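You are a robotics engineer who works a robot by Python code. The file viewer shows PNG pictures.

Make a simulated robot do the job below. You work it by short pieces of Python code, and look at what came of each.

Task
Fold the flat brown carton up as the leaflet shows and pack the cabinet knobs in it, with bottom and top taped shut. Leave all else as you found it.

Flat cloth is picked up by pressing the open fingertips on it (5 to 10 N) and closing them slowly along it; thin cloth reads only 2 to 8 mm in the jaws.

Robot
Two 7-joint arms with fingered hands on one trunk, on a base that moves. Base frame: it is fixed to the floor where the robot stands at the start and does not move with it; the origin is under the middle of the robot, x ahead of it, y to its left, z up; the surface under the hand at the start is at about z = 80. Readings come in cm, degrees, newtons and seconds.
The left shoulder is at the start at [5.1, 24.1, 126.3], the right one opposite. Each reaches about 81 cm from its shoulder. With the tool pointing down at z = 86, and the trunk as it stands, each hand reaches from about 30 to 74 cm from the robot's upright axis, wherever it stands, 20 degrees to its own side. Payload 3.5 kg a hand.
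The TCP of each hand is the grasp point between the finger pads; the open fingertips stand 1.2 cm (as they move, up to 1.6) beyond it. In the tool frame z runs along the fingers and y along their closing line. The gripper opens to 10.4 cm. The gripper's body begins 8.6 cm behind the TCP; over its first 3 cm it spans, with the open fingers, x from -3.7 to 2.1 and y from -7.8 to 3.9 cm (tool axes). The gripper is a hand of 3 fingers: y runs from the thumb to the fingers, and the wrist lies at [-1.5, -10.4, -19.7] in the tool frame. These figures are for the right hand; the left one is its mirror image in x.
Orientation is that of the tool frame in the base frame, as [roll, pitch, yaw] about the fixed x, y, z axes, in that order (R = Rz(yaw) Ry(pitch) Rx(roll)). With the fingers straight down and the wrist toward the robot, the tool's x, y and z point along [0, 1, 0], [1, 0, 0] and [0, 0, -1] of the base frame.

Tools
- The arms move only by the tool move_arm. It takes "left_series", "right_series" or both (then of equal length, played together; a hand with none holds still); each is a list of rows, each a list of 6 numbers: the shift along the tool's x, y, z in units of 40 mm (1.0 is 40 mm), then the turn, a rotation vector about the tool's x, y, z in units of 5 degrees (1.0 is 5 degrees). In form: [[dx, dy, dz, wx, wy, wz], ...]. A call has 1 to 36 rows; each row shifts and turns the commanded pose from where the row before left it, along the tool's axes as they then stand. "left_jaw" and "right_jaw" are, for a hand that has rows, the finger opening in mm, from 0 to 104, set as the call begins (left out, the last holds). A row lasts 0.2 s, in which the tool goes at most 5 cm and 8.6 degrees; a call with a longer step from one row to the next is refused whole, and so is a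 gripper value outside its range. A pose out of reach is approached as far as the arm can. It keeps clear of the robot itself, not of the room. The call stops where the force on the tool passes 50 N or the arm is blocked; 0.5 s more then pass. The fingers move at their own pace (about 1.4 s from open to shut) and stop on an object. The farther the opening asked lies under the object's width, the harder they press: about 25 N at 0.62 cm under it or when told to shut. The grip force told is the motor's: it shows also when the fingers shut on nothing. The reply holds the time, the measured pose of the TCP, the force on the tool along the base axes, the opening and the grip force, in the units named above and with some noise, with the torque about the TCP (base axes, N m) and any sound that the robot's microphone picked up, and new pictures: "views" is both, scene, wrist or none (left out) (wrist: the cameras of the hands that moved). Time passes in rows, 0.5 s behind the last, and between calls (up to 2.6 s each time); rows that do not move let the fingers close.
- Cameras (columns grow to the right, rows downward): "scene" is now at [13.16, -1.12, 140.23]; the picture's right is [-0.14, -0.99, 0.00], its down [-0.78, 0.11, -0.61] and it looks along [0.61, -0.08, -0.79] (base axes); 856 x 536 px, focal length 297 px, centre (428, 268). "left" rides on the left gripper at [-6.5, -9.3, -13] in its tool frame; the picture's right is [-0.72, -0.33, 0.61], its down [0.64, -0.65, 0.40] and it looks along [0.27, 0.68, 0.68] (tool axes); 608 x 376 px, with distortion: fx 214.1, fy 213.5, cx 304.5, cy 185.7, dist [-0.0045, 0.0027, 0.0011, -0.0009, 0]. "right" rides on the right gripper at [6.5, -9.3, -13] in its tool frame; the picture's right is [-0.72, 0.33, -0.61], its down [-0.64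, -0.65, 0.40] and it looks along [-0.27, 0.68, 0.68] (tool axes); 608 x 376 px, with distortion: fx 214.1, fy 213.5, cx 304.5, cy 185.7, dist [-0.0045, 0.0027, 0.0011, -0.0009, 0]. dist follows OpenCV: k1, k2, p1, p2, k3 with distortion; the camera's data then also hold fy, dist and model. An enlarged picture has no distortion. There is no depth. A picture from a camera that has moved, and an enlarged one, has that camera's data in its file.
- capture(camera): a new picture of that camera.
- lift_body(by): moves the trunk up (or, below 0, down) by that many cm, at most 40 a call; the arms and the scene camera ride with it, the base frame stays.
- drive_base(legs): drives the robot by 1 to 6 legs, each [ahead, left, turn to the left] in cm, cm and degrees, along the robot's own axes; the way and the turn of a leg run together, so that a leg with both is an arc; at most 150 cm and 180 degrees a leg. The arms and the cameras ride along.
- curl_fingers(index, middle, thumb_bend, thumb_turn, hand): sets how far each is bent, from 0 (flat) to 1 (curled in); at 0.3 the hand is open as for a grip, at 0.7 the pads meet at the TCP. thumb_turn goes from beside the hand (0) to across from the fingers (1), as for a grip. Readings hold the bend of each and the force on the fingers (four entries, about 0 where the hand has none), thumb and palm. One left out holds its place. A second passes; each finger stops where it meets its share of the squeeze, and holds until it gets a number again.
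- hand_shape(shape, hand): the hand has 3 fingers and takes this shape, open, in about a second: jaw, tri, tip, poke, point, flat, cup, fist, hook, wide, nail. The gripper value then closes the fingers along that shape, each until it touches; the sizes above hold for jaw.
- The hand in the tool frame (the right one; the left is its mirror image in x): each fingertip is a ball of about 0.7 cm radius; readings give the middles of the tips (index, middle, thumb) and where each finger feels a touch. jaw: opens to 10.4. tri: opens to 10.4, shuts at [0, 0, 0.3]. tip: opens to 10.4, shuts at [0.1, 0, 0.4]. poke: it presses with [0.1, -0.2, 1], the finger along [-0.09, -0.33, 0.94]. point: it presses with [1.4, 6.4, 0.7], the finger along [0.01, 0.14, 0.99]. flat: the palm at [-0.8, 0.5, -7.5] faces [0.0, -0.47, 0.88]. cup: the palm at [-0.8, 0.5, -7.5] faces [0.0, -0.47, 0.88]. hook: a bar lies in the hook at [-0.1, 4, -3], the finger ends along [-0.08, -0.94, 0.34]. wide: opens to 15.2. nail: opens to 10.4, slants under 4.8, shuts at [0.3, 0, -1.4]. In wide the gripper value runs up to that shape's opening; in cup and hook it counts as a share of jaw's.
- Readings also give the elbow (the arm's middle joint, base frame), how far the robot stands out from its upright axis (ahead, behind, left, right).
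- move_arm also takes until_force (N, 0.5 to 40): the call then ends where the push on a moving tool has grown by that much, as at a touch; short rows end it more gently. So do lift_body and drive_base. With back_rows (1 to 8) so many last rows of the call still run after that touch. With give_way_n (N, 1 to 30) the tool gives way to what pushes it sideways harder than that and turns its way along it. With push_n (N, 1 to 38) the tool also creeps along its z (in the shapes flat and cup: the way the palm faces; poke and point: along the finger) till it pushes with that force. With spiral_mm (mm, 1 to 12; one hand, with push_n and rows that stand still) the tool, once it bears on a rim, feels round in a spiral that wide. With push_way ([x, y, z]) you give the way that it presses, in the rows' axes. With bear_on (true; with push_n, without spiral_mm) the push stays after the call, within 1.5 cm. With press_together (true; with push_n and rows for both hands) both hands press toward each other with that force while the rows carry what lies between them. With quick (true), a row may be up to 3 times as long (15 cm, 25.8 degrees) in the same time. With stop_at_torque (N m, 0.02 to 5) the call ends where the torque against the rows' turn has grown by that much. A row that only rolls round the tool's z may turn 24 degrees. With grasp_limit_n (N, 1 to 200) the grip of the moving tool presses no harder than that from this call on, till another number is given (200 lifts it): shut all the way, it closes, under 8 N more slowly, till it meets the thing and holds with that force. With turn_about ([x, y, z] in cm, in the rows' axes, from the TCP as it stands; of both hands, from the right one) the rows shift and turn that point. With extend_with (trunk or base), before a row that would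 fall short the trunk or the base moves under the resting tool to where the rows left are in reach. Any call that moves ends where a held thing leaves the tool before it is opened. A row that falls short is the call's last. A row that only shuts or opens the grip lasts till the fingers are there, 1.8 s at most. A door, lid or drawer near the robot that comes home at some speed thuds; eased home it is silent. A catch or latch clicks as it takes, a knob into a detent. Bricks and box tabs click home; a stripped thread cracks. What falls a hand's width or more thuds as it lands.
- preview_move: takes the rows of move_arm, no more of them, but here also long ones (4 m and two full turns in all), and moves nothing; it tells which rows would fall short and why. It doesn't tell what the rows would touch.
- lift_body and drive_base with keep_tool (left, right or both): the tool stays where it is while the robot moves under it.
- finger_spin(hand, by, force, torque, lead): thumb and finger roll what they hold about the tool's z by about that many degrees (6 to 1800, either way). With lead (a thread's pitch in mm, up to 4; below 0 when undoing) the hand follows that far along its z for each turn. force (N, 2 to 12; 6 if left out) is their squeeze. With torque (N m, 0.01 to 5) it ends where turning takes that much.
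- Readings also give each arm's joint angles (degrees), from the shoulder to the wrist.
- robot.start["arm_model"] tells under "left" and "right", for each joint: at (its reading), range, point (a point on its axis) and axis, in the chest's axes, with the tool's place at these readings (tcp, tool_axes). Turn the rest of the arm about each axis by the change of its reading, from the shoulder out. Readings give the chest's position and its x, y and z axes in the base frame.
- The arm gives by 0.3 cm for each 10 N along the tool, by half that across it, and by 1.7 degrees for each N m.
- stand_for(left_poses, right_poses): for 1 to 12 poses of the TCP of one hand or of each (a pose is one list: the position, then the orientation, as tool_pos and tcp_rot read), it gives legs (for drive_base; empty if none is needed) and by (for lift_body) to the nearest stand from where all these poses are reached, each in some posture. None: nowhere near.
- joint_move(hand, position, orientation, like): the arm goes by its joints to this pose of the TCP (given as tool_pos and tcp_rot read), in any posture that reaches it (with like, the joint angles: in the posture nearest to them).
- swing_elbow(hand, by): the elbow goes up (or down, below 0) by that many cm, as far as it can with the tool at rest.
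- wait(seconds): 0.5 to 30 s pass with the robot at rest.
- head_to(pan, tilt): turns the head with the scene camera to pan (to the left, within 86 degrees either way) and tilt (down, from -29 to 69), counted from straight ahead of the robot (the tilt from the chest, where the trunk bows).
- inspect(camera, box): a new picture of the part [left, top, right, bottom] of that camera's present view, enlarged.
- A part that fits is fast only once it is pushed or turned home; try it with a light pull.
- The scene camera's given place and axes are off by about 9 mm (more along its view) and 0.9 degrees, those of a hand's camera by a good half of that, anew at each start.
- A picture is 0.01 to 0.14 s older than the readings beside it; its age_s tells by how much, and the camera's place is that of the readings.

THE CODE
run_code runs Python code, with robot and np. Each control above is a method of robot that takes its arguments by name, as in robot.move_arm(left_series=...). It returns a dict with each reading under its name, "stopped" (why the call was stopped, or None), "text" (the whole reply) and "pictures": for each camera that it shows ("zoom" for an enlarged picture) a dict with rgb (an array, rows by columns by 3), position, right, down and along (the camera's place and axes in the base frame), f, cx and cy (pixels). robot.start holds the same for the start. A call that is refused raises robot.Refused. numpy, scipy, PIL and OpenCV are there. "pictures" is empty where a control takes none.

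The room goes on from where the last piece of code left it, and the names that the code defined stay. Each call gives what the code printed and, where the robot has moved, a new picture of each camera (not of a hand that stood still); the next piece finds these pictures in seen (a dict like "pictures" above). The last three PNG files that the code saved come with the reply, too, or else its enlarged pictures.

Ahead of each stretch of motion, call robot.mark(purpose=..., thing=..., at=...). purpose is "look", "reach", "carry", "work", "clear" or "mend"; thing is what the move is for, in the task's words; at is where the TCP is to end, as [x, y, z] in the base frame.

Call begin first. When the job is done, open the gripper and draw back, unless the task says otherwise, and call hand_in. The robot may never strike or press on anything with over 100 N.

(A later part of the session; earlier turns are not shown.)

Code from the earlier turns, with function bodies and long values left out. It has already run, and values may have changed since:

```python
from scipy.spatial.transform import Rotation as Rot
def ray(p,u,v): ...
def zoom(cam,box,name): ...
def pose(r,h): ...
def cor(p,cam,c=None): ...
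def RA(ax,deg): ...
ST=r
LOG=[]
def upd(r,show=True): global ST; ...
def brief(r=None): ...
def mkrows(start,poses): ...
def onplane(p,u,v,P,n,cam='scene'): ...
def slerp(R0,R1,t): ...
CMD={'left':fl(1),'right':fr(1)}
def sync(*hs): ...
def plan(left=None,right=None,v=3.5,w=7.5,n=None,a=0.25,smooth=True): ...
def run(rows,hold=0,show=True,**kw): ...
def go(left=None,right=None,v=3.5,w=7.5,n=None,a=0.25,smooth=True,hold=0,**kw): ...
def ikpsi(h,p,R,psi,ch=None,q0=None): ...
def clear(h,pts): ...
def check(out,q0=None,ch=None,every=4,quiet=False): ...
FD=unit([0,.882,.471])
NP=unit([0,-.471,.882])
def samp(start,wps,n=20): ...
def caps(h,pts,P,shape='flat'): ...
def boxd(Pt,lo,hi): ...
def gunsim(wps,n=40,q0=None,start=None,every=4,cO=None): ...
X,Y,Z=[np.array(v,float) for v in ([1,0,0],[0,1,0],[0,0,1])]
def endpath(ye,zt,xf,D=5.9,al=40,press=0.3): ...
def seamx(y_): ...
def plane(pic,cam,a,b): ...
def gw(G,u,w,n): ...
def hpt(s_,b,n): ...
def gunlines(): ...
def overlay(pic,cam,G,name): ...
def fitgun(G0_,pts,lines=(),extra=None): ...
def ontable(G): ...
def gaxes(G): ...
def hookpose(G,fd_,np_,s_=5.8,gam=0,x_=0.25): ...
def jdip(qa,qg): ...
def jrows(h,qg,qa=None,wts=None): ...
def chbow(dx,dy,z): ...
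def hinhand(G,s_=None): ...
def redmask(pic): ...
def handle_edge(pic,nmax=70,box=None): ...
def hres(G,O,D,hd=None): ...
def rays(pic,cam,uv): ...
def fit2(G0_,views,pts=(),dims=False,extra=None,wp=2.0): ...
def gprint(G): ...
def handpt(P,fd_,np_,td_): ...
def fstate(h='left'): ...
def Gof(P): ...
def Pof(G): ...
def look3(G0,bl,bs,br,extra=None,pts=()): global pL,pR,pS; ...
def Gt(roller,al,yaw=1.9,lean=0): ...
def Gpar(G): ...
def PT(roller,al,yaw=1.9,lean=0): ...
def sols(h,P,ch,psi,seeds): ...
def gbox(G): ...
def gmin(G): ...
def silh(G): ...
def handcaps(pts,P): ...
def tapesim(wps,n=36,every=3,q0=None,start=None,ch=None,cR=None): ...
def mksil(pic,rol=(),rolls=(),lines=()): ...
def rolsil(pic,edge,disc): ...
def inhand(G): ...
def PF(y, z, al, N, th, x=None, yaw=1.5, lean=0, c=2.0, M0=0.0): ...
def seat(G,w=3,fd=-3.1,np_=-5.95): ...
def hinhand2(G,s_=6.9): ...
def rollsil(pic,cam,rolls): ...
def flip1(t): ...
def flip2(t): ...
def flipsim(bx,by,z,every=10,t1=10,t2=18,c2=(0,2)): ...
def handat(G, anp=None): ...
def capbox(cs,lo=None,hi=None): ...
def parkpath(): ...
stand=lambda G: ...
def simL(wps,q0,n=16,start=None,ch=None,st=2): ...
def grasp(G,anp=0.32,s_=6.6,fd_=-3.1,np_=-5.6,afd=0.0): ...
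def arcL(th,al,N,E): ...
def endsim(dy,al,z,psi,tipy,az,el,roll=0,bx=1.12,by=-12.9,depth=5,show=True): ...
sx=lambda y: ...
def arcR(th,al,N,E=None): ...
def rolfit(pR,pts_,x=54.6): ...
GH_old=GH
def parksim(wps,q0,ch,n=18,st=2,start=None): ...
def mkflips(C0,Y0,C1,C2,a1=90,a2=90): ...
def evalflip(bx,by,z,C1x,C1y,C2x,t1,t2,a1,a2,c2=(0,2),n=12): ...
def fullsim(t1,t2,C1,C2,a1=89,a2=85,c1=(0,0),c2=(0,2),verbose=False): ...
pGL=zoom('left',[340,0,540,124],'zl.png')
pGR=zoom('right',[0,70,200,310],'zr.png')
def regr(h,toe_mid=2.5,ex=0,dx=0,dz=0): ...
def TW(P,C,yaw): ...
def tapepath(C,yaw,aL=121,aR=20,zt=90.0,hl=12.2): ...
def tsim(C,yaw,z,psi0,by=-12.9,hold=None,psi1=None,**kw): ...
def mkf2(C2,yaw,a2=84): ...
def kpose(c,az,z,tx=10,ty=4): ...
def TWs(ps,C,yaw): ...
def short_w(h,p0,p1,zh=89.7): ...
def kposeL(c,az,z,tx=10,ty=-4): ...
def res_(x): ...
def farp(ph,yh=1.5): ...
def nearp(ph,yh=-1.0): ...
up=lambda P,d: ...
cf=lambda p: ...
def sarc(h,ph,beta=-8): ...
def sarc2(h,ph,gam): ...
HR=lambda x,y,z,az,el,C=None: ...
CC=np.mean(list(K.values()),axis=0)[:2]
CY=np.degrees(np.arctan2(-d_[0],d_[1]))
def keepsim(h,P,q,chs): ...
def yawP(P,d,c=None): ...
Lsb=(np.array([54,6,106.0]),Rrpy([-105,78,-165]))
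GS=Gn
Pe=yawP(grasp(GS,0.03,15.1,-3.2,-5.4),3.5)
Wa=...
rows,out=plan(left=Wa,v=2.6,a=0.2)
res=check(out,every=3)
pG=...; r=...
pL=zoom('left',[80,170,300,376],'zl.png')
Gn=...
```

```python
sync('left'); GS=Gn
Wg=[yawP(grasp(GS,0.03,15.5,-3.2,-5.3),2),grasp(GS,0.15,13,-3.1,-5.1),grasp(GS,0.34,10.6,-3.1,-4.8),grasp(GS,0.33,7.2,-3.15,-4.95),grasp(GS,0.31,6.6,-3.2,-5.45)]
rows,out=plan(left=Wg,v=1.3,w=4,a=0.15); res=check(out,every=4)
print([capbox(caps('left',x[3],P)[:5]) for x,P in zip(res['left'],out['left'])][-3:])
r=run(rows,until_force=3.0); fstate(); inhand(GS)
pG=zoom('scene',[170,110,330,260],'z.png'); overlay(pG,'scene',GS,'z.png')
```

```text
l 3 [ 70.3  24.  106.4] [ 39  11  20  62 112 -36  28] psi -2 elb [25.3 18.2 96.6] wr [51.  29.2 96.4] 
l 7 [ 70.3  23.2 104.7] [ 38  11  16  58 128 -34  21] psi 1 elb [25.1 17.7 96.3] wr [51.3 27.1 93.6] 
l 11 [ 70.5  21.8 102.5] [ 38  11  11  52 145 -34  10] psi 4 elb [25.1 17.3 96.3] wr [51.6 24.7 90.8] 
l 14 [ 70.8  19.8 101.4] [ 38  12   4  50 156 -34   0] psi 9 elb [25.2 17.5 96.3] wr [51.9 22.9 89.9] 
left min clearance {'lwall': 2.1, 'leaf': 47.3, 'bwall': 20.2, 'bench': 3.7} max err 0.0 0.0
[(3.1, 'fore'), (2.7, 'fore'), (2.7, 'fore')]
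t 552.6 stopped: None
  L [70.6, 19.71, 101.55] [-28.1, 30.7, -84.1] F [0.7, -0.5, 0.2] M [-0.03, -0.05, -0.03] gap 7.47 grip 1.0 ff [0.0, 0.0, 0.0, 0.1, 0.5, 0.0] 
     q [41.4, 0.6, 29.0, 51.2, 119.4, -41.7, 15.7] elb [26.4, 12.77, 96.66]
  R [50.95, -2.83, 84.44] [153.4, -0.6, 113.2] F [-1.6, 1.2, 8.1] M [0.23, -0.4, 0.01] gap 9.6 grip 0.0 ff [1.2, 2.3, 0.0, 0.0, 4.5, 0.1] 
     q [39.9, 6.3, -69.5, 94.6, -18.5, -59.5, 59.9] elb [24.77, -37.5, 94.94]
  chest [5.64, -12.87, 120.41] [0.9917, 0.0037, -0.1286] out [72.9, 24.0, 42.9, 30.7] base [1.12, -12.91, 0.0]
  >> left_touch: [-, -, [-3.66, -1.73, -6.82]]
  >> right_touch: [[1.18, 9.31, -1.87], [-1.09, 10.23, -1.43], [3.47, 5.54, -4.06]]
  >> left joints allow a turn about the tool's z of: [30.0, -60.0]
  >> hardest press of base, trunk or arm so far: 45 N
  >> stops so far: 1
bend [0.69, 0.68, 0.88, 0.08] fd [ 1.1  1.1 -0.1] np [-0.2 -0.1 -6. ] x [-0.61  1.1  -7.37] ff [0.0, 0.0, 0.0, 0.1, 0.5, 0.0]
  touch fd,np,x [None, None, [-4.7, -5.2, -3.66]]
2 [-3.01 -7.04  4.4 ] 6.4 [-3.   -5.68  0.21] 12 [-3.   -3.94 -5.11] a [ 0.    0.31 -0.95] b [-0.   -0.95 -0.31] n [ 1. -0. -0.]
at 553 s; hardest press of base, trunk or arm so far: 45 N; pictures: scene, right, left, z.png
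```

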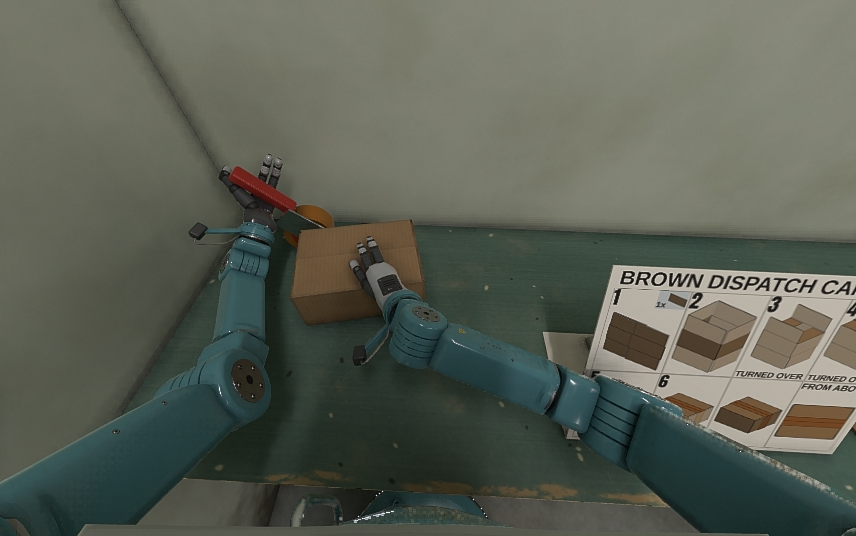

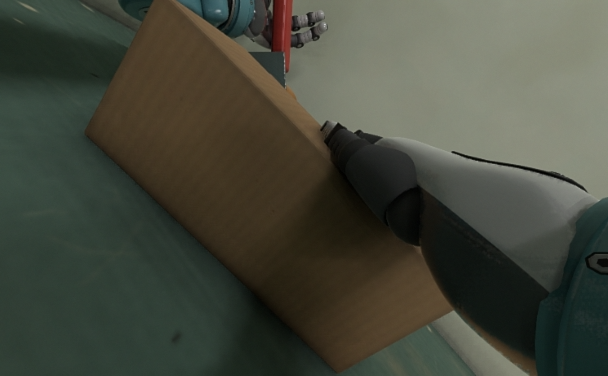

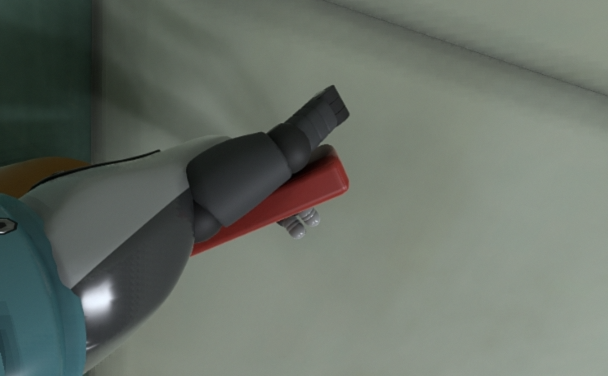

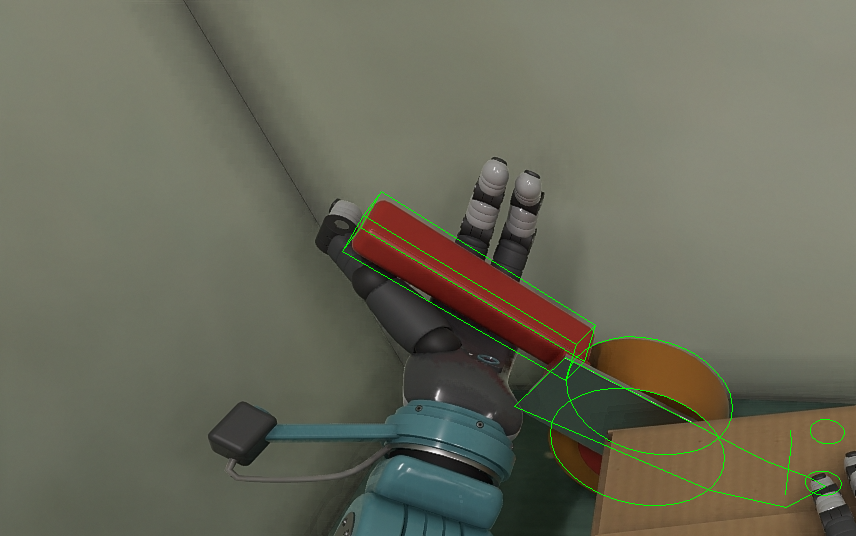

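```python
for i in range(6):
    r=upd(robot.curl_fingers(hand='left',index=1.0,middle=1.0,thumb_bend=0.85),False); print(r['left_bend'],r['left_finger forces'],r['left_ft_force'])
    ff=r['left_finger forces']
    if ff[0]>16 and ff[1]>16: break
fstate(); brief()
pG=zoom('scene',[170,110,330,260],'z.png'); overlay(pG,'scene',GS,'z.png')
```

```text
[0.8, 0.86, 0.84, 0.08] [0.1, 0.0, 0.0, 0.0, 0.2, 0.1] [-0.2, 0.1, -0.5]
[0.88, 0.94, 0.78, 0.07] [0.0, 0.0, 0.1, 0.0, 0.0, 0.2] [-0.6, 0.1, -0.2]
[0.95, 0.98, 0.87, 0.07] [3.5, 12.2, 0.0, 0.0, 6.2, 4.2] [-0.8, 0.3, 2.8]
[0.96, 0.99, 0.84, 0.05] [12.1, 16.0, 0.1, 0.0, 9.8, 11.8] [-1.0, -0.1, 3.2]
[0.96, 0.98, 0.88, 0.06] [11.7, 14.2, 0.0, 0.1, 8.3, 11.5] [-0.8, 1.0, 3.8]
[0.96, 0.98, 0.81, 0.05] [14.5, 12.0, 0.0, 0.0, 6.9, 12.1] [-0.8, 1.7, 3.5]
bend [0.96, 0.98, 0.81, 0.05] fd [-3.4 -3.3 -0.2] np [-4.  -4.6 -7.2] x [-0.5   1.02 -7.38] ff [14.5, 12.0, 0.0, 0.0, 6.9, 12.1]
  touch fd,np,x [[-3.3, -4.3, -0.62], [-3.3, -4.9, 0.89], [-4.8, -5.5, -4.24]]
t 560.2 stopped: None
  L [70.68, 19.7, 101.62] [-28.2, 31.1, -84.0] F [-0.8, 1.7, 3.5] M [0.09, 0.03, -0.02] gap 6.78 grip 22.8 ff [14.5, 12.0, 0.0, 0.0, 6.9, 12.1] 
     q [41.3, 0.7, 28.7, 51.5, 119.1, -41.3, 16.0] elb [26.4, 12.77, 96.66]
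  R [50.84, -2.91, 84.5] [153.3, -0.6, 113.1] F [-0.4, 0.9, 7.1] M [0.24, -0.32, 0.07] gap 0.0 grip 0.0 ff [2.4, 2.3, 0.1, 0.0, 3.2, 0.0] 
     q [39.9, 6.3, -69.4, 94.6, -18.5, -59.5, 59.9] elb [25.08, -37.48, 94.81]
  chest [5.59, -12.88, 120.41] [0.9917, 0.0037, -0.1282] out [71.5, 24.0, 43.7, 30.7] base [1.12, -12.91, 0.0]
  >> left_mean force: [-0.81, 1.11, 3.54]
  >> left_touch: [[-0.62, -0.92, -5.37], [0.89, -0.58, -5.91], [-4.24, -1.61, -7.09]]
  >> right_mean force: [-0.16, 0.23, 7.64]
  >> right_touch: [[1.22, 8.22, -3.0], [-1.12, 10.47, -1.53], [3.34, 5.5, -4.16]]
  >> hardest press of base, trunk or arm so far: 45 N
  >> stops so far: 1
at 560 s; hardest press of base, trunk or arm so far: 45 N; pictures: scene, right, left, z.png
```

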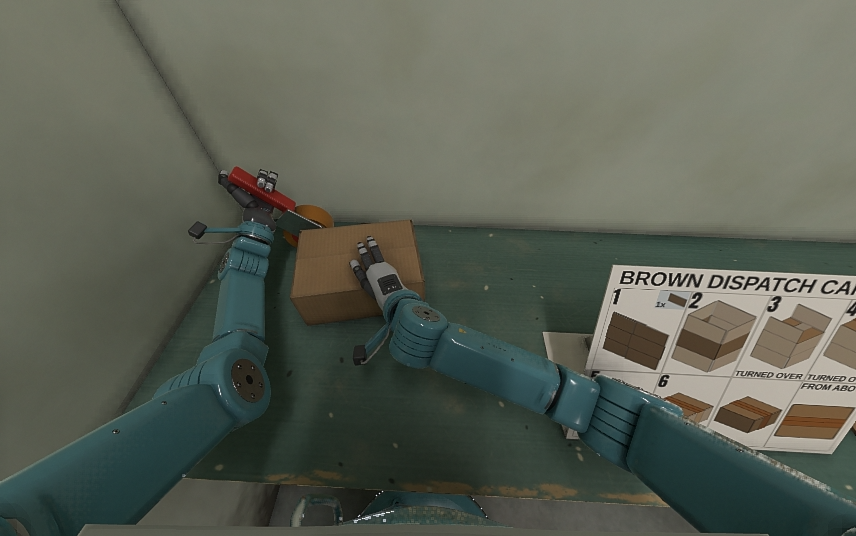

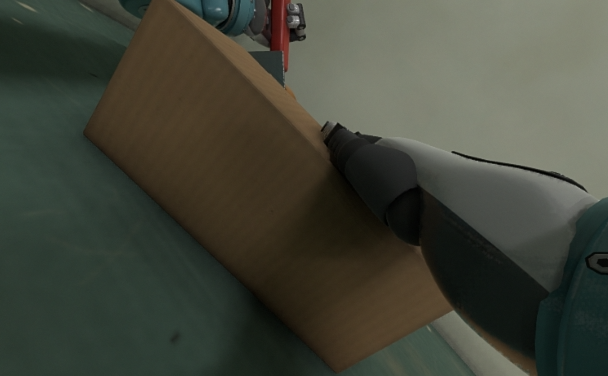

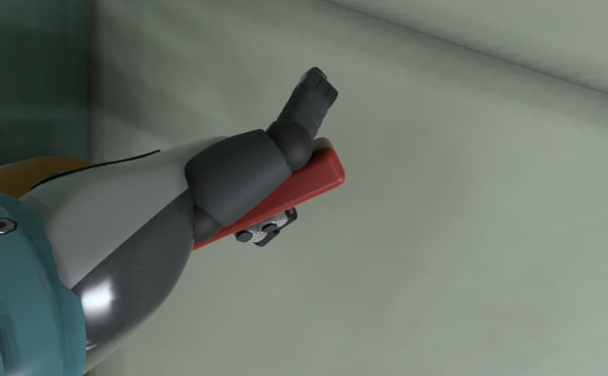

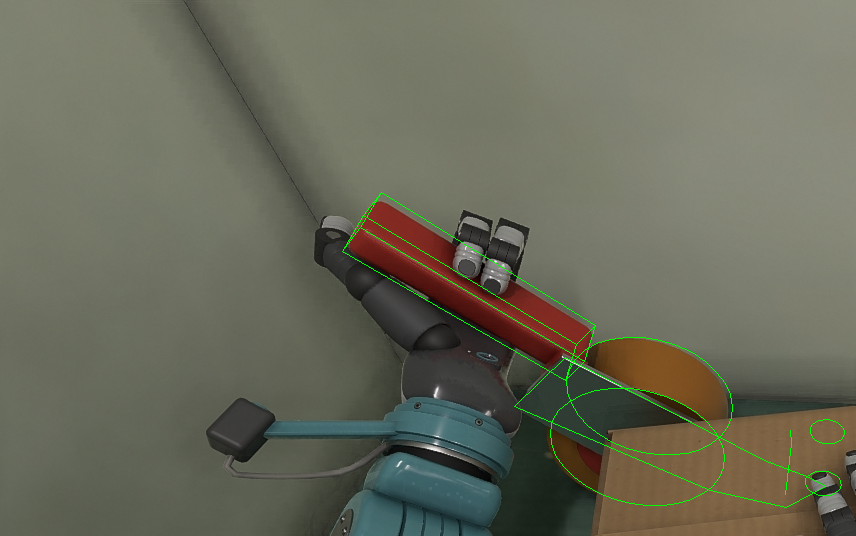

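```python
Pm=pose(ST,'left'); GH=(Pm[1].T@(GS[0]-Pm[0]),Pm[1].T@GS[1]); sync('left')
print(np.round(GH[0]-GH_old[0],2),np.degrees(Rot.from_matrix(GH[1]@GH_old[1].T).as_rotvec()))
PC=lambda x,y,z,al,yw=0:TW(PT([x,y,z],al,yw),CC,CY)
BLO=np.array([45.3,-11.5,80]); BHI=np.array([63.5,15.0,90.6])
Wl=[PT([69.6,4.3,85],133.5,7),PT([69.3,5,94],122,12),PC(6,8,96,116,2),PC(0,13.5,95,116,0)]
q=parksim(Wl,None,None,n=20,st=2)
q=parksim([PC(0,15,91,119),PC(0,14.6,85.4,121)],q,None,n=6,st=2,start=Wl[-1])
```

```text
[0.06 0.92 0.72] [ 1.   -1.46  2.39]
   [69.56  4.36 84.22] 133.9 6.8 [ 38   3  19  62 122 -31  21] psi -8 elb [25. 14. 96.] wr [51.7 22.2 93.7] lw 9.8 gbox 1.8 (2.1, 'fore') 
   [69.68  4.36 86.97] 131.2 8.0 [ 36   8   8  71 125 -20  25] psi 4 elb [24. 16. 95.] wr [51.5 21.4 97.4] lw 10.6 gbox 1.7 (4.0, 'fore') 
   [69.67  4.22 89.85] 128.1 9.3 [ 36  16  -3  79 126  -7  31] psi 17 elb [24. 19. 96.] wr [ 51.2  20.2 101.3] lw 11.8 gbox 1.5 (6.5, 'fore') 
   [69.55  4.28 92.4 ] 125.0 10.7 [ 39  26 -16  85 129   6  37] psi 32 elb [24. 24. 98.] wr [ 50.8  19.2 104.9] lw 8.9 gbox 2.6 (9.5, 'fore') 
   [69.29  5.02 94.02] 122.0 12.0 [ 43  34 -26  89 135  15  36] psi 43 elb [ 24.  27. 101.] wr [ 50.4  18.8 107.4] lw 5.7 gbox 3.3 (12.1, 'fore') 
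   [67.1   6.49 95.15] 119.8 12.1 [ 43  41 -30  96 142  20  34] psi 51 elb [ 23.  30. 102.] wr [ 48.3  19.7 109.2] lw 2.5 gbox 3.4 (14.5, 'fore') 
   [63.14  8.73 95.92] 117.6 12.3 [ 39  51 -29 106 147  24  34] psi 59 elb [ 20.  34. 104.] wr [ 44.4  21.4 110.6] lw -0.9 gbox 4.1 (16.4, 'wr') 
   [59.53 10.9  95.99] 116.0 12.2 [ 31  58 -24 114 147  25  37] psi 64 elb [ 17.  36. 106.] wr [ 40.9  23.2 111.2] lw -3.2 gbox 4.2 (18.0, 'wr') 
   [56.44 12.71 95.76] 116.0 11.3 [ 20  62 -15 118 143  23  43] psi 68 elb [ 13.  38. 106.] wr [ 38.   25.3 110.9] lw -4.5 gbox 4.0 (19.3, 'wr') 
   [53.39 14.87 95.  ] 116.0 10.4 [  4  63   0 121 137  18  50] psi 69 elb [  9.  38. 106.] wr [ 35.1  27.7 110.2] lw -4.8 gbox 3.2 (20.9, 'wr') 
   [53.14 16.27 92.26] 118.1 10.4 [  0  52   7 116 129   8  52] psi 58 elb [  8.  35. 102.] wr [ 34.8  29.7 106.8] lw -1.8 gbox 0.7 (19.7, 'hand') 
   [53.13 16.28 89.06] 119.7 10.4 [  0  39  12 112 123  -3  50] psi 46 elb [ 7. 31. 97.] wr [ 34.7  30.1 103.2] lw 2.6 gbox 0.0 (17.3, 'hand') 
   [53.2  15.95 85.4 ] 121.0 10.4 [  2  26  16 107 121 -14  43] psi 32 elb [ 8. 25. 93.] wr [34.7 30.1 99.1] lw 2.7 gbox 0.0 (14.7, 'hand')
at 560 s; hardest press of base, trunk or arm so far: 45 N; pictures: none, as the robot has not moved
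```

```python
for y1,y2,y3 in ((1,-2,-6),(2,0,-3)):
    Wl=[PT([69.6,4.3,85],132,y1+2),PT([69.3,5.5,94],118,y2),PC(6,8.5,96,114,y3-5),PC(0,13.5,95,116,y3)]
    q=parksim(Wl,None,None,n=20,st=2)
    q=parksim([PC(0,15.2,91,119,y3/2),PC(0,14.6,85.4,121)],q,None,n=6,st=2,start=Wl[-1]); print()
```

```text
[69.62  4.36 83.96] 133.0 3.8 [ 40   5  18  57 122 -34  21] psi -6 elb [26. 15. 97.] wr [52.7 23.  93.8] lw 9.0 gbox 2.4 (2.6, 'fore') 
   [69.59  4.37 86.64] 129.6 2.1 [ 40  11   6  64 126 -27  26] psi 6 elb [26. 17. 97.] wr [53.2 22.8 97.6] lw 9.1 gbox 2.7 (4.9, 'fore') 
   [69.55  4.27 89.65] 125.7 0.7 [ 42  18  -4  70 125 -19  34] psi 18 elb [26. 20. 98.] wr [ 53.6  22.3 101.9] lw 9.6 gbox 2.9 (7.8, 'fore') 
   [69.46  4.46 92.38] 121.8 -0.6 [ 45  25 -14  74 123 -13  43] psi 29 elb [ 27.  23. 100.] wr [ 54.   22.  105.8] lw 9.3 gbox 3.0 (11.0, 'fore') 
   [69.3   5.52 94.03] 118.0 -2.0 [ 49  31 -22  75 122 -10  49] psi 38 elb [ 27.  26. 102.] wr [ 54.2  22.5 108.6] lw 6.8 gbox 3.6 (13.8, 'fore') 
   [67.13  6.98 95.17] 116.5 -1.5 [ 49  40 -29  83 122  -4  56] psi 49 elb [ 25.  30. 104.] wr [ 51.9  23.4 110.2] lw 3.0 gbox 3.4 (16.3, 'fore') 
   [62.75  9.42 95.91] 115.0 -1.0 [ 45  52 -32  96 125   3  61] psi 61 elb [ 21.  34. 106.] wr [ 47.4  25.3 111.4] lw -1.5 gbox 4.1 (18.6, 'wr') 
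   [59.12 11.5  96.01] 114.3 0.1 [ 36  60 -27 104 126   7  63] psi 66 elb [ 18.  37. 107.] wr [ 43.4  26.9 111.6] lw -3.7 gbox 4.2 (19.7, 'wr') 
   [56.19 13.05 95.78] 115.2 2.3 [ 24  64 -16 111 124  10  66] psi 69 elb [ 14.  38. 107.] wr [ 39.9  28.1 111.2] lw -4.8 gbox 4.0 (20.4, 'wr') 
   [53.39 14.87 95.  ] 116.0 4.4 [  7  63  -1 116 119   9  71] psi 68 elb [ 10.  38. 106.] wr [ 36.6  29.6 110.2] lw -4.9 gbox 3.2 (21.3, 'wr') 
   [53.13 16.48 92.34] 118.1 6.5 [  3  49   9 113 110  -2  70] psi 54 elb [  9.  34. 100.] wr [ 35.7  31.1 106.9] lw -0.9 gbox 0.9 (20.2, 'hand') 
   [53.08 16.39 89.15] 119.7 8.4 [  3  35  15 110 108 -11  63] psi 39 elb [ 8. 29. 96.] wr [ 35.1  30.8 103.2] lw 1.9 gbox 0.0 (17.7, 'hand') 
   [53.2  15.95 85.4 ] 121.0 10.4 [  4  22  20 107 110 -19  51] psi 26 elb [ 8. 23. 92.] wr [34.7 30.1 99.1] lw 2.7 gbox 0.0 (14.7, 'hand') 

   [69.6   4.35 84.04] 132.9 4.5 [ 40   5  18  59 122 -33  21] psi -7 elb [26. 15. 96.] wr [52.5 22.7 93.9] lw 9.2 gbox 2.3 (2.5, 'fore') 
   [69.59  4.37 86.76] 129.5 3.3 [ 39  11   6  66 125 -25  26] psi 6 elb [25. 17. 96.] wr [52.9 22.5 97.8] lw 9.5 gbox 2.5 (4.8, 'fore') 
   [69.55  4.27 89.79] 125.5 2.2 [ 41  18  -5  72 125 -16  34] psi 19 elb [26. 20. 98.] wr [ 53.2  21.9 102.1] lw 10.0 gbox 2.6 (7.7, 'fore') 
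   [69.46  4.49 92.49] 121.6 1.0 [ 45  26 -16  76 123  -9  43] psi 32 elb [ 26.  24. 100.] wr [ 53.5  21.6 106. ] lw 8.7 gbox 3.0 (11.1, 'fore') 
   [69.3   5.55 94.08] 117.9 0.1 [ 49  33 -25  78 124  -5  49] psi 42 elb [ 27.  27. 103.] wr [ 53.6  22.  108.7] lw 5.8 gbox 3.6 (14.0, 'fore') 
   [67.02  7.05 95.2 ] 116.4 0.9 [ 50  43 -34  86 126   3  55] psi 54 elb [ 25.  31. 105.] wr [ 51.1  22.8 110.3] lw 1.9 gbox 3.4 (16.6, 'wr') 
   [62.67  9.47 95.92] 114.9 1.8 [ 46  55 -36  99 131  10  57] psi 65 elb [ 21.  35. 107.] wr [ 46.5  24.6 111.4] lw -2.3 gbox 4.1 (18.3, 'wr') 
   [59.1  11.52 96.01] 114.3 3.2 [ 38  63 -31 107 131  14  60] psi 70 elb [ 17.  37. 108.] wr [ 42.6  26.1 111.6] lw -4.4 gbox 4.2 (19.3, 'wr') 
   [56.18 13.06 95.77] 115.2 5.3 [ 25  68 -22 114 127  18  66] psi 74 elb [ 14.  39. 109.] wr [ 39.2  27.3 111.2] lw -5.7 gbox 4.0 (20.1, 'wr') 
   [53.39 14.87 95.  ] 116.0 7.4 [  7  72  -8 118 119  22  76] psi 79 elb [ 10.  40. 111.] wr [ 35.8  28.7 110.2] lw -6.6 gbox 3.2 (21.1, 'wr') 
   [53.12 16.48 92.32] 118.1 8.4 [ -1  64   0 114 101  17  88] psi 73 elb [  8.  38. 107.] wr [ 35.2  30.5 106.9] lw -5.0 gbox 0.9 (20.0, 'hand') 
   [53.08 16.38 89.13] 119.7 9.4 [ -2  59  -1 111  86  18  99] psi 70 elb [  8.  37. 104.] wr [ 34.9  30.5 103.2] lw -3.6 gbox 0.0 (17.5, 'hand') 
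   [53.2  15.95 85.4 ] 121.0 10.4 [ -1  57  -7 107  77  24 107] psi 72 elb [  8.  36. 103.] wr [34.7 30.1 99.1] lw -3.0 gbox 0.0 (14.7, 'hand')
at 560 s; hardest press of base, trunk or arm so far: 45 N; pictures: none, as the robot has not moved
```

```python
W1=[PT([69.6,4.3,85],132,2.5),PT([69.0,5.0,93.5],117,-4)]
q=parksim(W1,None,None,n=10,st=5)
print('fing x',max((W1[-1][0]+W1[-1][1]@np.array(v))[0] for v in ([0,3,-2],[-7.4,3.5,-7],[0,1,-2])))
for psi in (0,8):
    q0=ikpsi('left',*W1[-1],psi,None,q); print(psi,np.round(q0[0]),np.round(q0[3][3],1))
    W2=[PC(6,8.5,94.5,114,-9),PC(0,14.2,94,116,-3),PC(0,15.2,90.5,119,-1),PC(0,14.6,85.4,121)]
    parksim(W2,q0[0],None,n=16,st=2,start=W1[-1])
```

```text
[69.44  4.61 87.58] 127.4 0.5 [ 41  14   2  65 127 -25  28] psi 12 elb [26. 19. 97.] wr [53.6 23.1 99.3] lw 8.8 gbox 2.9 (6.3, 'fore') 
   [69.   5.  93.5] 117.0 -4.0 [ 49  29 -20  74 119 -14  49] psi 35 elb [ 27.  25. 102.] wr [ 54.5  22.3 108.4] lw 7.5 gbox 3.0 (13.2, 'fore') 
fing x 74.26990517454038
0 [ 47.   8.  10.  74.  82. -35.  59.] [28.8 16.2 99.2]
   [65.8   6.98 94.13] 115.9 -2.1 [ 41  14   7  86  77 -33  71] psi 8 elb [26. 19. 97.] wr [ 50.8  23.5 109.3] lw 8.6 gbox 2.3 (11.6, 'fore') 
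   [62.71  9.12 94.47] 114.9 -0.2 [ 35  16  10  96  72 -34  79] psi 10 elb [23. 20. 96.] wr [ 47.1  24.8 109.9] lw 7.4 gbox 2.7 (13.4, 'fore') 
   [59.7  11.29 94.51] 114.1 1.8 [ 29  18  13 104  69 -35  84] psi 11 elb [21. 21. 95.] wr [ 43.6  26.2 110.2] lw 6.1 gbox 2.7 (15.5, 'fore') 
   [56.31 13.08 94.45] 114.9 4.1 [ 23  19  19 111  68 -36  88] psi 12 elb [18. 22. 94.] wr [ 39.6  27.6 109.9] lw 5.0 gbox 2.6 (17.6, 'fore') 
   [53.67 14.94 94.16] 115.7 6.5 [ 17  19  24 116  69 -36  89] psi 14 elb [15. 22. 93.] wr [ 36.3  28.9 109.4] lw 3.7 gbox 2.4 (19.7, 'fore') 
   [53.08 16.32 92.64] 117.5 8.4 [ 13  19  26 115  75 -34  84] psi 15 elb [13. 22. 92.] wr [ 35.2  30.2 107.4] lw 2.5 gbox 1.1 (20.0, 'fore') 
   [53.09 16.42 89.15] 119.6 9.7 [ 10  16  27 111  85 -30  72] psi 15 elb [11. 21. 92.] wr [ 34.8  30.4 103.3] lw 2.3 gbox 0.0 (17.6, 'hand') 
   [53.2  15.95 85.4 ] 121.0 10.4 [  9  11  28 107  96 -31  58] psi 11 elb [11. 18. 91.] wr [34.7 30.1 99.1] lw 2.7 gbox 0.0 (14.7, 'hand') 
8 [ 47.  13.   4.  74.  88. -30.  59.] [28.3 18.3 99.4]
   [65.8   6.98 94.13] 115.9 -2.1 [ 40  17   3  86  80 -29  72] psi 13 elb [26. 20. 98.] wr [ 50.8  23.5 109.3] lw 8.6 gbox 2.3 (12.1, 'fore') 
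   [62.71  9.12 94.47] 114.9 -0.2 [ 34  20   6  96  73 -29  81] psi 16 elb [23. 22. 96.] wr [ 47.1  24.8 109.9] lw 7.4 gbox 2.7 (14.1, 'fore') 
   [59.7  11.29 94.51] 114.1 1.8 [ 28  22  10 104  70 -31  87] psi 17 elb [20. 23. 95.] wr [ 43.6  26.2 110.2] lw 6.1 gbox 2.7 (16.0, 'fore') 
   [56.31 13.08 94.45] 114.9 4.1 [ 21  23  16 111  68 -31  91] psi 18 elb [17. 24. 94.] wr [ 39.6  27.6 109.9] lw 5.0 gbox 2.6 (18.2, 'fore') 
   [53.67 14.94 94.16] 115.7 6.5 [ 15  23  21 116  69 -31  92] psi 20 elb [14. 24. 94.] wr [ 36.3  28.9 109.4] lw 3.7 gbox 2.4 (20.2, 'fore') 
   [53.08 16.32 92.64] 117.5 8.4 [ 11  23  23 115  76 -28  87] psi 21 elb [12. 24. 93.] wr [ 35.2  30.2 107.4] lw 2.5 gbox 1.1 (20.2, 'hand') 
   [53.09 16.42 89.15] 119.6 9.7 [  7  21  23 111  88 -24  73] psi 22 elb [10. 23. 92.] wr [ 34.8  30.4 103.3] lw 2.3 gbox 0.0 (17.6, 'hand') 
   [53.2  15.95 85.4 ] 121.0 10.4 [  7  15  25 107 100 -27  56] psi 16 elb [10. 20. 91.] wr [34.7 30.1 99.1] lw 2.7 gbox 0.0 (14.7, 'hand')
at 560 s; hardest press of base, trunk or arm so far: 45 N; pictures: none, as the robot has not moved
```

```python
W2=[PC(6,8.5,94.5,114,-9),PC(0.3,14.0,94.2,116,-3)]
robot.mark(purpose='carry',thing='tape gun',at=[float(x) for x in np.round(W2[-1][0],1)])
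r=go(left=W1,v=2.4,w=5,show=False); print(r['stopped'],r['left_elbow'],r['left_joint angles'],r['left_finger forces'],r['left_ft_force'])
q0=ikpsi('left',*CMD['left'],2); dz_=float(q0[3][3][2]-r['left_elbow'][2]); print(dz_)
if dz_<-0.8: r=upd(robot.swing_elbow(hand='left',by=dz_-0.3),False); print(r['left_elbow'],r['left_joint angles'])
rows,out=plan(left=W2,v=2.6,w=5); res=check(out,every=4)
if min(clear('left',x[3])['lwall'] for x in res['left'])>3 and not r['stopped']:
    r=run(rows,hold=2)
    pS=zoom('scene',[120,60,380,330],'zs.png'); pR=zoom('right',[100,0,400,150],'zr.png'); pL=zoom('left',[130,90,390,330],'zl.png')
    G0_=Gof(pose(ST,'left'))
    for p,c in ((pS,'scene'),(pL,'left'),(pR,'right')): overlay(p,c,G0_,'z'+c[0]+'.png')
```

```text
None [28.18, 19.59, 99.47] [46.8, 16.4, -0.9, 73.9, 92.9, -26.7, 58.8] [15.8, 15.4, 0.0, 0.0, 8.3, 17.8] [0.3, 0.5, -4.8]
-0.28333638488871316
l 3 [ 65.6  15.9 118.8] [ 34  27   0  96  75 -23  86] psi 25 elb [22.1 24.9 97.4] wr [ 47.1  24.8 109.9] 
l 7 [ 57.6  21.3 118.7] [ 17  30  14 113  67 -25  98] psi 27 elb [14.5 26.7 95.1] wr [ 38.3  28.2 109.8] 
l 9 [ 55.5  23.  118.4] [ 12  30  18 117  68 -24  99] psi 28 elb [12.3 27.  94.8] wr [ 36.   29.2 109.4] 
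left min clearance {'lwall': 3.5, 'leaf': 50.5, 'bwall': 18.2, 'bench': 8.8} max err 0.0 0.0
t 565.6 stopped: None
  L [55.67, 22.85, 118.17] [-27.8, 50.5, -82.5] F [0.7, -0.3, -4.3] M [-0.06, -0.13, 0.01] gap 6.81 grip 26.2 ff [14.7, 14.7, 0.1, 0.1, 7.4, 16.7] 
     q [12.4, 29.6, 18.0, 116.1, 68.7, -24.3, 97.6] elb [12.09, 26.76, 94.65]
  R [50.86, -2.89, 84.48] [153.3, -0.6, 113.1] F [-0.4, 1.3, 7.5] M [0.19, -0.35, 0.02] gap 0.0 grip 0.0 ff [2.5, 1.8, 0.0, 0.0, 3.5, 0.1] 
     q [39.9, 6.3, -69.4, 94.8, -18.5, -59.6, 59.9] elb [24.69, -37.84, 95.04]
  chest [5.67, -12.9, 120.35] [0.9916, 0.0037, -0.1293] out [59.5, 24.0, 47.6, 30.7] base [1.12, -12.91, 0.0]
  >> left_mean force: [0.04, 0.33, -3.86]
  >> left_touch: [[-0.59, -0.85, -5.39], [0.9, -0.75, -5.92], [-4.08, -1.49, -7.12]]
  >> right_mean force: [-0.5, -0.24, 7.82]
  >> right_touch: [[1.12, 9.4, -2.03], [-1.06, 10.39, -1.51], [3.42, 5.43, -4.12]]
  >> left joints allow a turn about the tool's z of: [360.0, -160.0]
  >> hardest press of base, trunk or arm so far: 45 N
  >> stops so far: 1
at 566 s; hardest press of base, trunk or arm so far: 45 N; pictures: scene, left, zs.png, zl.png, zr.png
```

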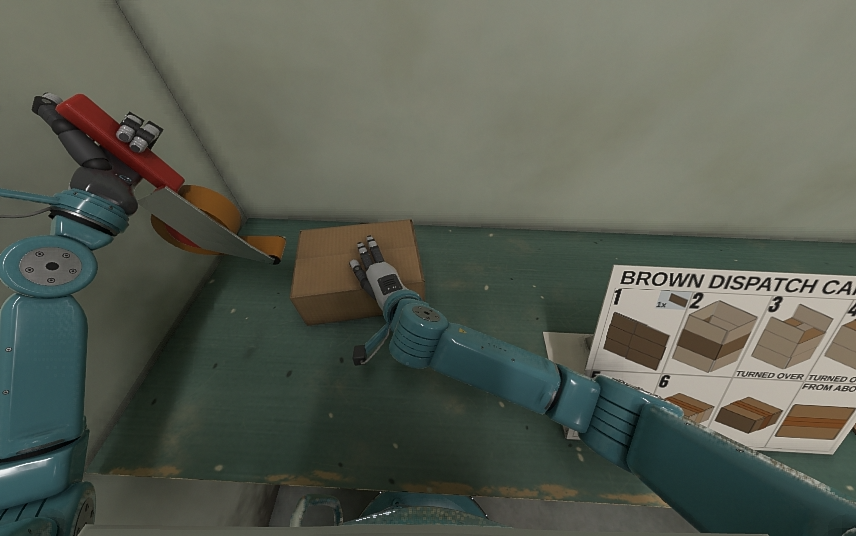

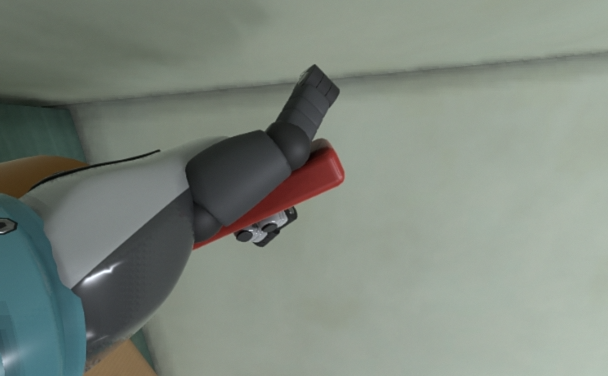

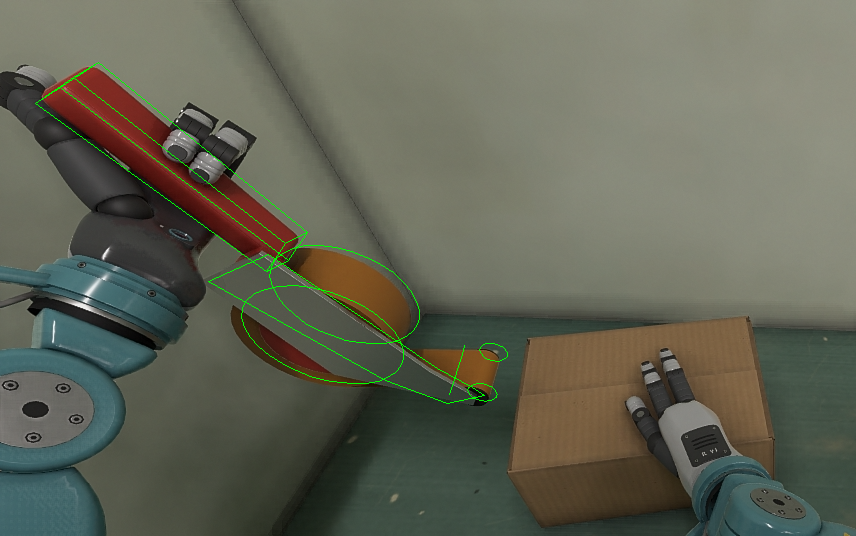

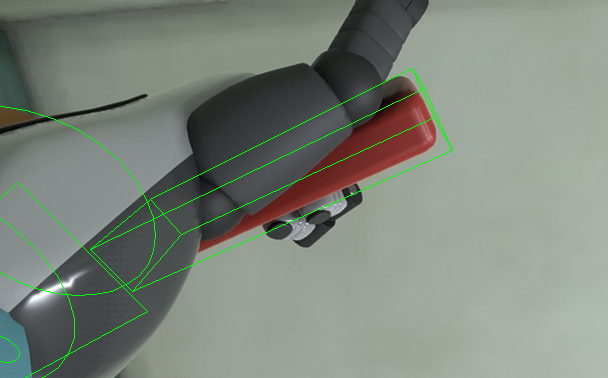

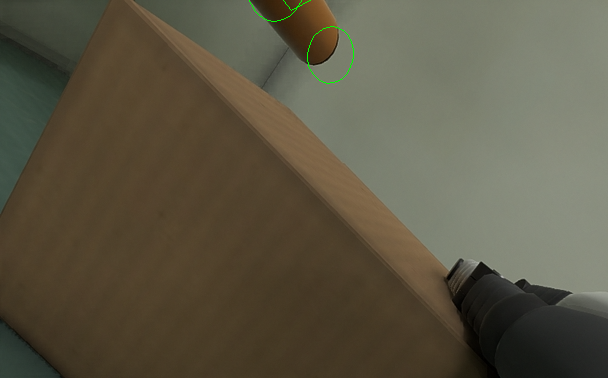

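```python
pS2=zoom('scene',[230,205,350,310],'zs.png'); pC=zoom('scene',[270,205,450,335],'z.png')
```

```text
at 566 s; hardest press of base, trunk or arm so far: 45 N; pictures: zs.png, z.png
```

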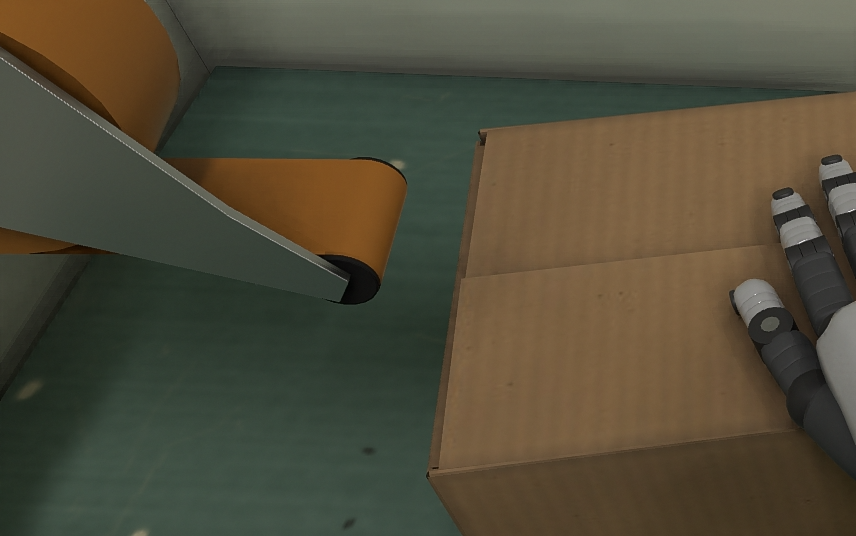

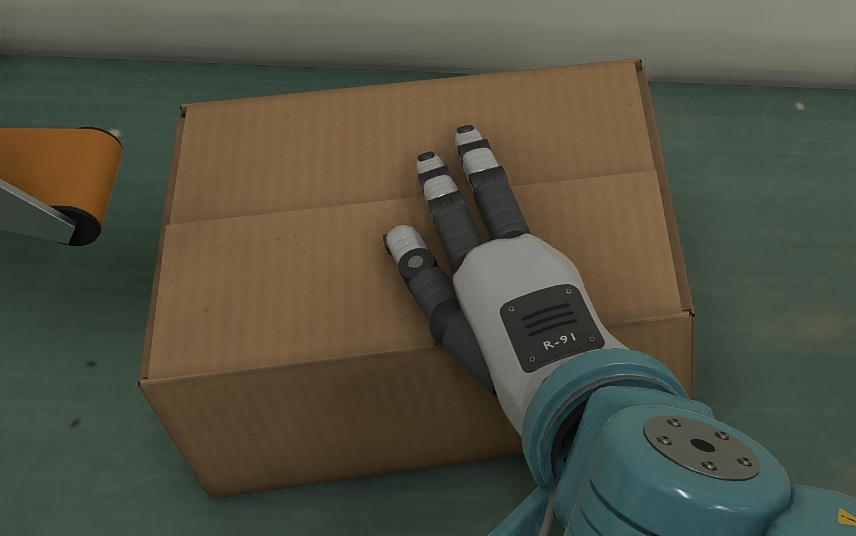

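```python
f1=rolsil(pS2,((381,278),(405,190)),[((356,304),.5),((380,285),.5),((370,266),.5),((335,255),.5),((365,157),5.7),((395,167),5.7),((407,183),5.7)])
f3=rollsil(pS,'scene',[((232,312),.5),((250,347),.5),((300,376),.5),((340,247),5.5),((390,272),5.5),((412,310),5.5)])
def fr(G):
    O,d=ray(cor(pR,'right'),316,38); v=gw(G,0,0,5.7)-O; return list(1.5*(v-d*(v@d)/(d@d)))
G=fit2(G0_,[(pL,'left',None),(pS,'scene',None)],pts=[(pS,'scene',(261,253),(18.11,.34,0)),(pS,'scene',(203,277),(18.67,5.91,0))],extra=lambda G:f1(G)+f3(G)+fr(G),wp=1.0)
print(Gpar(G),Gpar(G0_),np.round(f1(G),2),np.round(f3(G),2),np.round(fr(G),2)); inhand(G)
K={nm:onplane(pC,u,v,[0,0,90.2],Z) for nm,(u,v) in dict(cl=(139,384),cr=(694,314),fcr=(644,62),fcl=(180,107)).items()}
CC=np.mean(list(K.values()),axis=0)[:2]; d_=K['cl']+K['fcl']-K['cr']-K['fcr']; CY=np.degrees(np.arctan2(-d_[0],d_[1])); print(CC,CY,np.linalg.norm(d_)/2)
Rc=RA(Z,CY); exc=Rc@X; eyc=Rc@Y
print({k:cf(v).tolist() for k,v in K.items()},cf(onplane(pC,166,224,[0,0,90.6],Z)),cf(onplane(pC,656,170,[0,0,90.6],Z)),cf(onplane(pC,212,498,[0,0,80],Z)))
print('roller',cf(gw(G,0,0,.5)),cf(gw(G,0,0,5.7)))
for i,L in enumerate(LOG):
    if 361<L['time']<381: Gq=(pose(L,'left')[0]+pose(L,'left')[1]@GH_old[0],pose(L,'left')[1]@GH_old[1]); print(i,L['time'],Gpar(Gq)[:3],L['left_ft_force'],L['left_moment'],L['right_ft_force'],[x for x in L['text'].split('\n') if 'heard' in x])
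```

```text
n [70, 70] rms [0.15, 0.23] dims 
(array([53.43, 15.94, 93.68]), np.float64(114.7), np.float64(8.5), np.float64(1.4)) (array([53.81, 15.2 , 93.95]), np.float64(116.2), np.float64(7.2), np.float64(-0.2)) [-0.35 -0.19  0.18 -0.14  0.15  0.28 -0.18 -0.16  0.02] [ 0.04 -0.28 -0.48  0.55  0.55  0.05] [ 0.07 -0.03 -0.59]
2 [-3.11 -7.36  4.25] 6.4 [-3.03 -5.92  0.09] 12 [-2.92 -4.08 -5.19] a [ 0.02  0.33 -0.94] b [-0.03 -0.94 -0.33] n [ 1.   -0.03  0.01]
[55.83  1.54] 10.17265573874955 24.46071345974999
{'cl': [-8.8, 12.2, 90.2], 'cr': [-8.7, -12.3, 90.2], 'fcr': [8.7, -12.2, 90.2], 'fcl': [8.8, 12.3, 90.2]} [ 0.2 11.9 90.6] [  0.2 -11.7  90.6] [-8.8 12.1 80. ]
roller [-2.3 14.7 93.7] [ 2.9 14.5 93.6]
162 361.5 (array([56.44, 13.79, 93.48]), np.float64(117.5), np.float64(-4.0)) [0.1, -0.6, -3.4] [-0.08, -0.17, 0.02] [0.2, 0.2, 0.9] []
163 363.8 (array([57.62, 10.42, 94.56]), np.float64(122.7), np.float64(1.6)) [-0.8, 4.9, -3.5] [1.01, -0.12, -0.14] [0.2, -4.8, 0.2] ['heard: rip']
164 371.5 (array([57.44,  9.39, 99.47]), np.float64(106.1), np.float64(1.6)) [0.8, 7.4, 2.8] [1.64, 0.04, -0.26] [-1.2, -5.6, -1.0] ['heard: rip, rip']
165 373.2 (array([57.4 ,  9.18, 99.46]), np.float64(105.5), np.float64(1.5)) [0.1, 8.5, 4.2] [1.88, 0.13, -0.28] [0.2, -5.5, -0.1] []
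166 376.9 (array([57.69,  5.92, 99.69]), np.float64(100.6), np.float64(1.8)) [0.4, -0.8, 1.1] [-0.39, 0.02, 0.03] [0.6, 0.2, -0.4] ['heard: rip']
at 566 s; hardest press of base, trunk or arm so far: 45 N; pictures: none, as the robot has not moved
```

```python
Pm=pose(ST,'left'); GH=(Pm[1].T@(G[0]-Pm[0]),Pm[1].T@G[1]); sync('left'); GH_top=GH
def PFC(y,z,al,N,th,x=0.15,c=1.8,M0=0.086,yaw=0,lean=0): return TW(PF(y,z,al,N,th,x=x,yaw=yaw,lean=lean,c=c,M0=M0),CC,CY)
def gc(P=None):
    G_=Gof(pose(ST,'left') if P is None else P); G2=(Rc.T@(G_[0]-[*CC,0]),Rc.T@G_[1]); return Gpar(G2)
r=upd(robot.move_arm(right_series=[[0]*6]*5,push_n=13,bear_on=True),False); sync('right'); print('R',r['right_ft_force'],r['right_finger forces'],r['right_elbow'])
Wd=[PC(0.15,15.0,90.5,118.5),PC(0.15,14.6,85.7,121),PFC(13.47,85.5,121,4.8,0)]
print([gc(P) for P in Wd]); parksim(Wd,None,None,n=9,st=3)
```

```text
R [-0.7, -0.1, 12.0] [2.2, 2.7, 0.0, 0.0, 7.4, 0.0] [24.43, -37.42, 95.16]
[(array([ 0.15, 15.  , 90.5 ]), np.float64(118.5), np.float64(0.0), np.float64(-0.0)), (array([ 0.15, 14.6 , 85.7 ]), np.float64(121.0), np.float64(0.0), np.float64(0.0)), (array([ 0.15, 11.86, 86.34]), np.float64(125.6), np.float64(0.0), np.float64(0.0))]
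   [53.23 16.39 90.94] 118.0 10.0 [  6  31  17 113  89 -14  80] psi 33 elb [ 9. 27. 95.] wr [ 35.2  29.9 105. ] lw 2.8 gbox 0.0 (18.4, 'hand') 
   [53.35 16.19 86.73] 120.1 10.2 [  6  20  22 107 106 -23  54] psi 22 elb [10. 22. 92.] wr [ 35.2  30.1 100.1] lw 2.6 gbox 0.0 (15.4, 'hand') 
   [53.88 13.23 86.34] 125.6 10.2 [  7  14  22 106 109 -24  51] psi 15 elb [10. 19. 91.] wr [35.5 28.3 98.1] lw 4.3 gbox 0.0 (13.0, 'hand')
at 567 s; hardest press of base, trunk or arm so far: 45 N; pictures: scene, right
```

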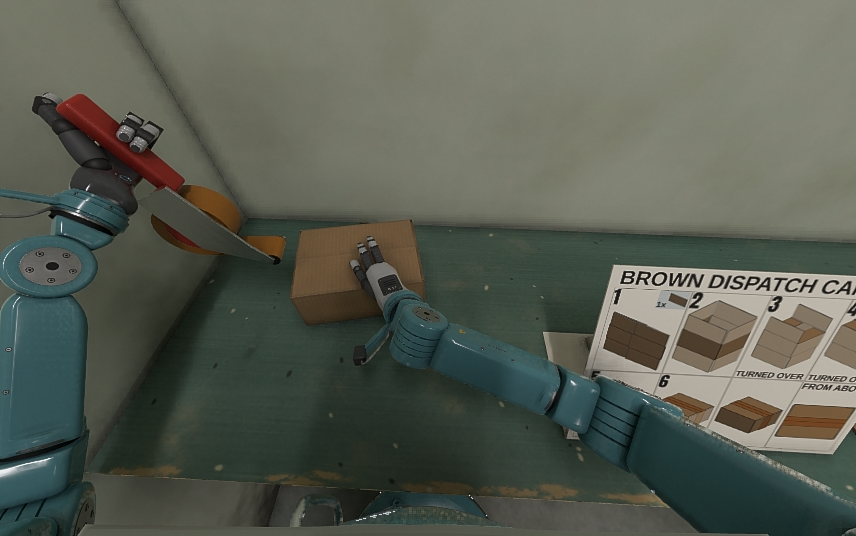

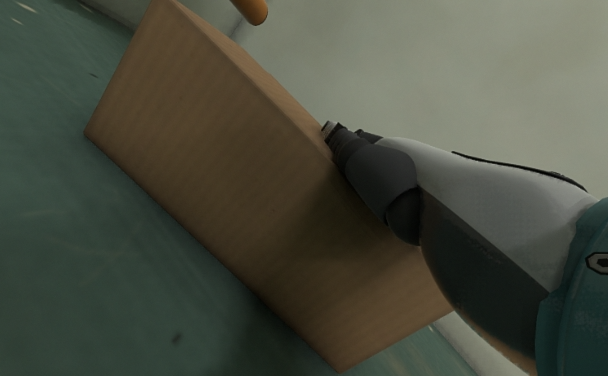

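```python
robot.mark(purpose='work',thing='tape on the top seam',at=[float(x) for x in np.round(Wd[-1][0],1)])
r1,o1=plan(left=Wd[:2],v=2.0,w=4); ps=o1['left']+samp(Wd[1],[Wd[2]],5)
r=run({'left':mkrows(CMD['left'],ps)},hold=2)
print(gc(),gc(CMD['left']))
pC=zoom('scene',[240,205,450,345],'z.png')
```

```text
t 570.1 stopped: None
  L [54.31, 25.08, 109.23] [-25.7, 41.4, -78.8] F [-0.9, 4.9, -5.7] M [1.1, -0.03, -0.02] gap 6.98 grip 35.6 ff [16.6, 18.3, 0.0, 0.0, 0.0, 37.0] 
     q [6.8, 14.3, 22.9, 105.9, 107.8, -24.5, 50.8] elb [9.49, 19.85, 91.35]
  R [50.96, -2.87, 84.36] [153.1, -0.8, 113.0] F [0.3, 0.3, 12.2] M [0.4, -0.23, -0.04] gap 9.62 grip 0.0 ff [1.1, 3.1, 0.0, 0.0, 9.0, 0.0] 
     q [39.5, 6.3, -69.4, 94.2, -19.1, -58.7, 60.4] elb [24.47, -37.5, 95.34]
  chest [5.45, -12.9, 120.37] [0.9918, 0.0036, -0.1279] out [59.5, 24.0, 49.5, 30.7] base [1.12, -12.91, 0.0]
  >> left_mean force: [-1.1, 4.18, -4.16]
  >> left_touch: [[-0.66, -0.94, -5.21], [0.79, -0.7, -5.83], -]
  >> right_mean force: [-0.3, -0.43, 12.89]
  >> right_touch: [[1.16, 9.27, -1.97], [-1.05, 10.37, -1.53], [2.39, 0.5, -6.54]]
  >> left joints allow a turn about the tool's z of: [30.0, -140.0]
  >> heard: rip
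  >> hardest press of base, trunk or arm so far: 45 N
  >> stops so far: 1
(array([ 0.11, 13.11, 86.01]), np.float64(123.8), np.float64(0.4), np.float64(-0.0)) (array([ 0.15, 11.86, 86.34]), np.float64(125.6), np.float64(-0.0), np.float64(0.0))
at 570 s; hardest press of base, trunk or arm so far: 45 N; pictures: scene, left, z.png
```

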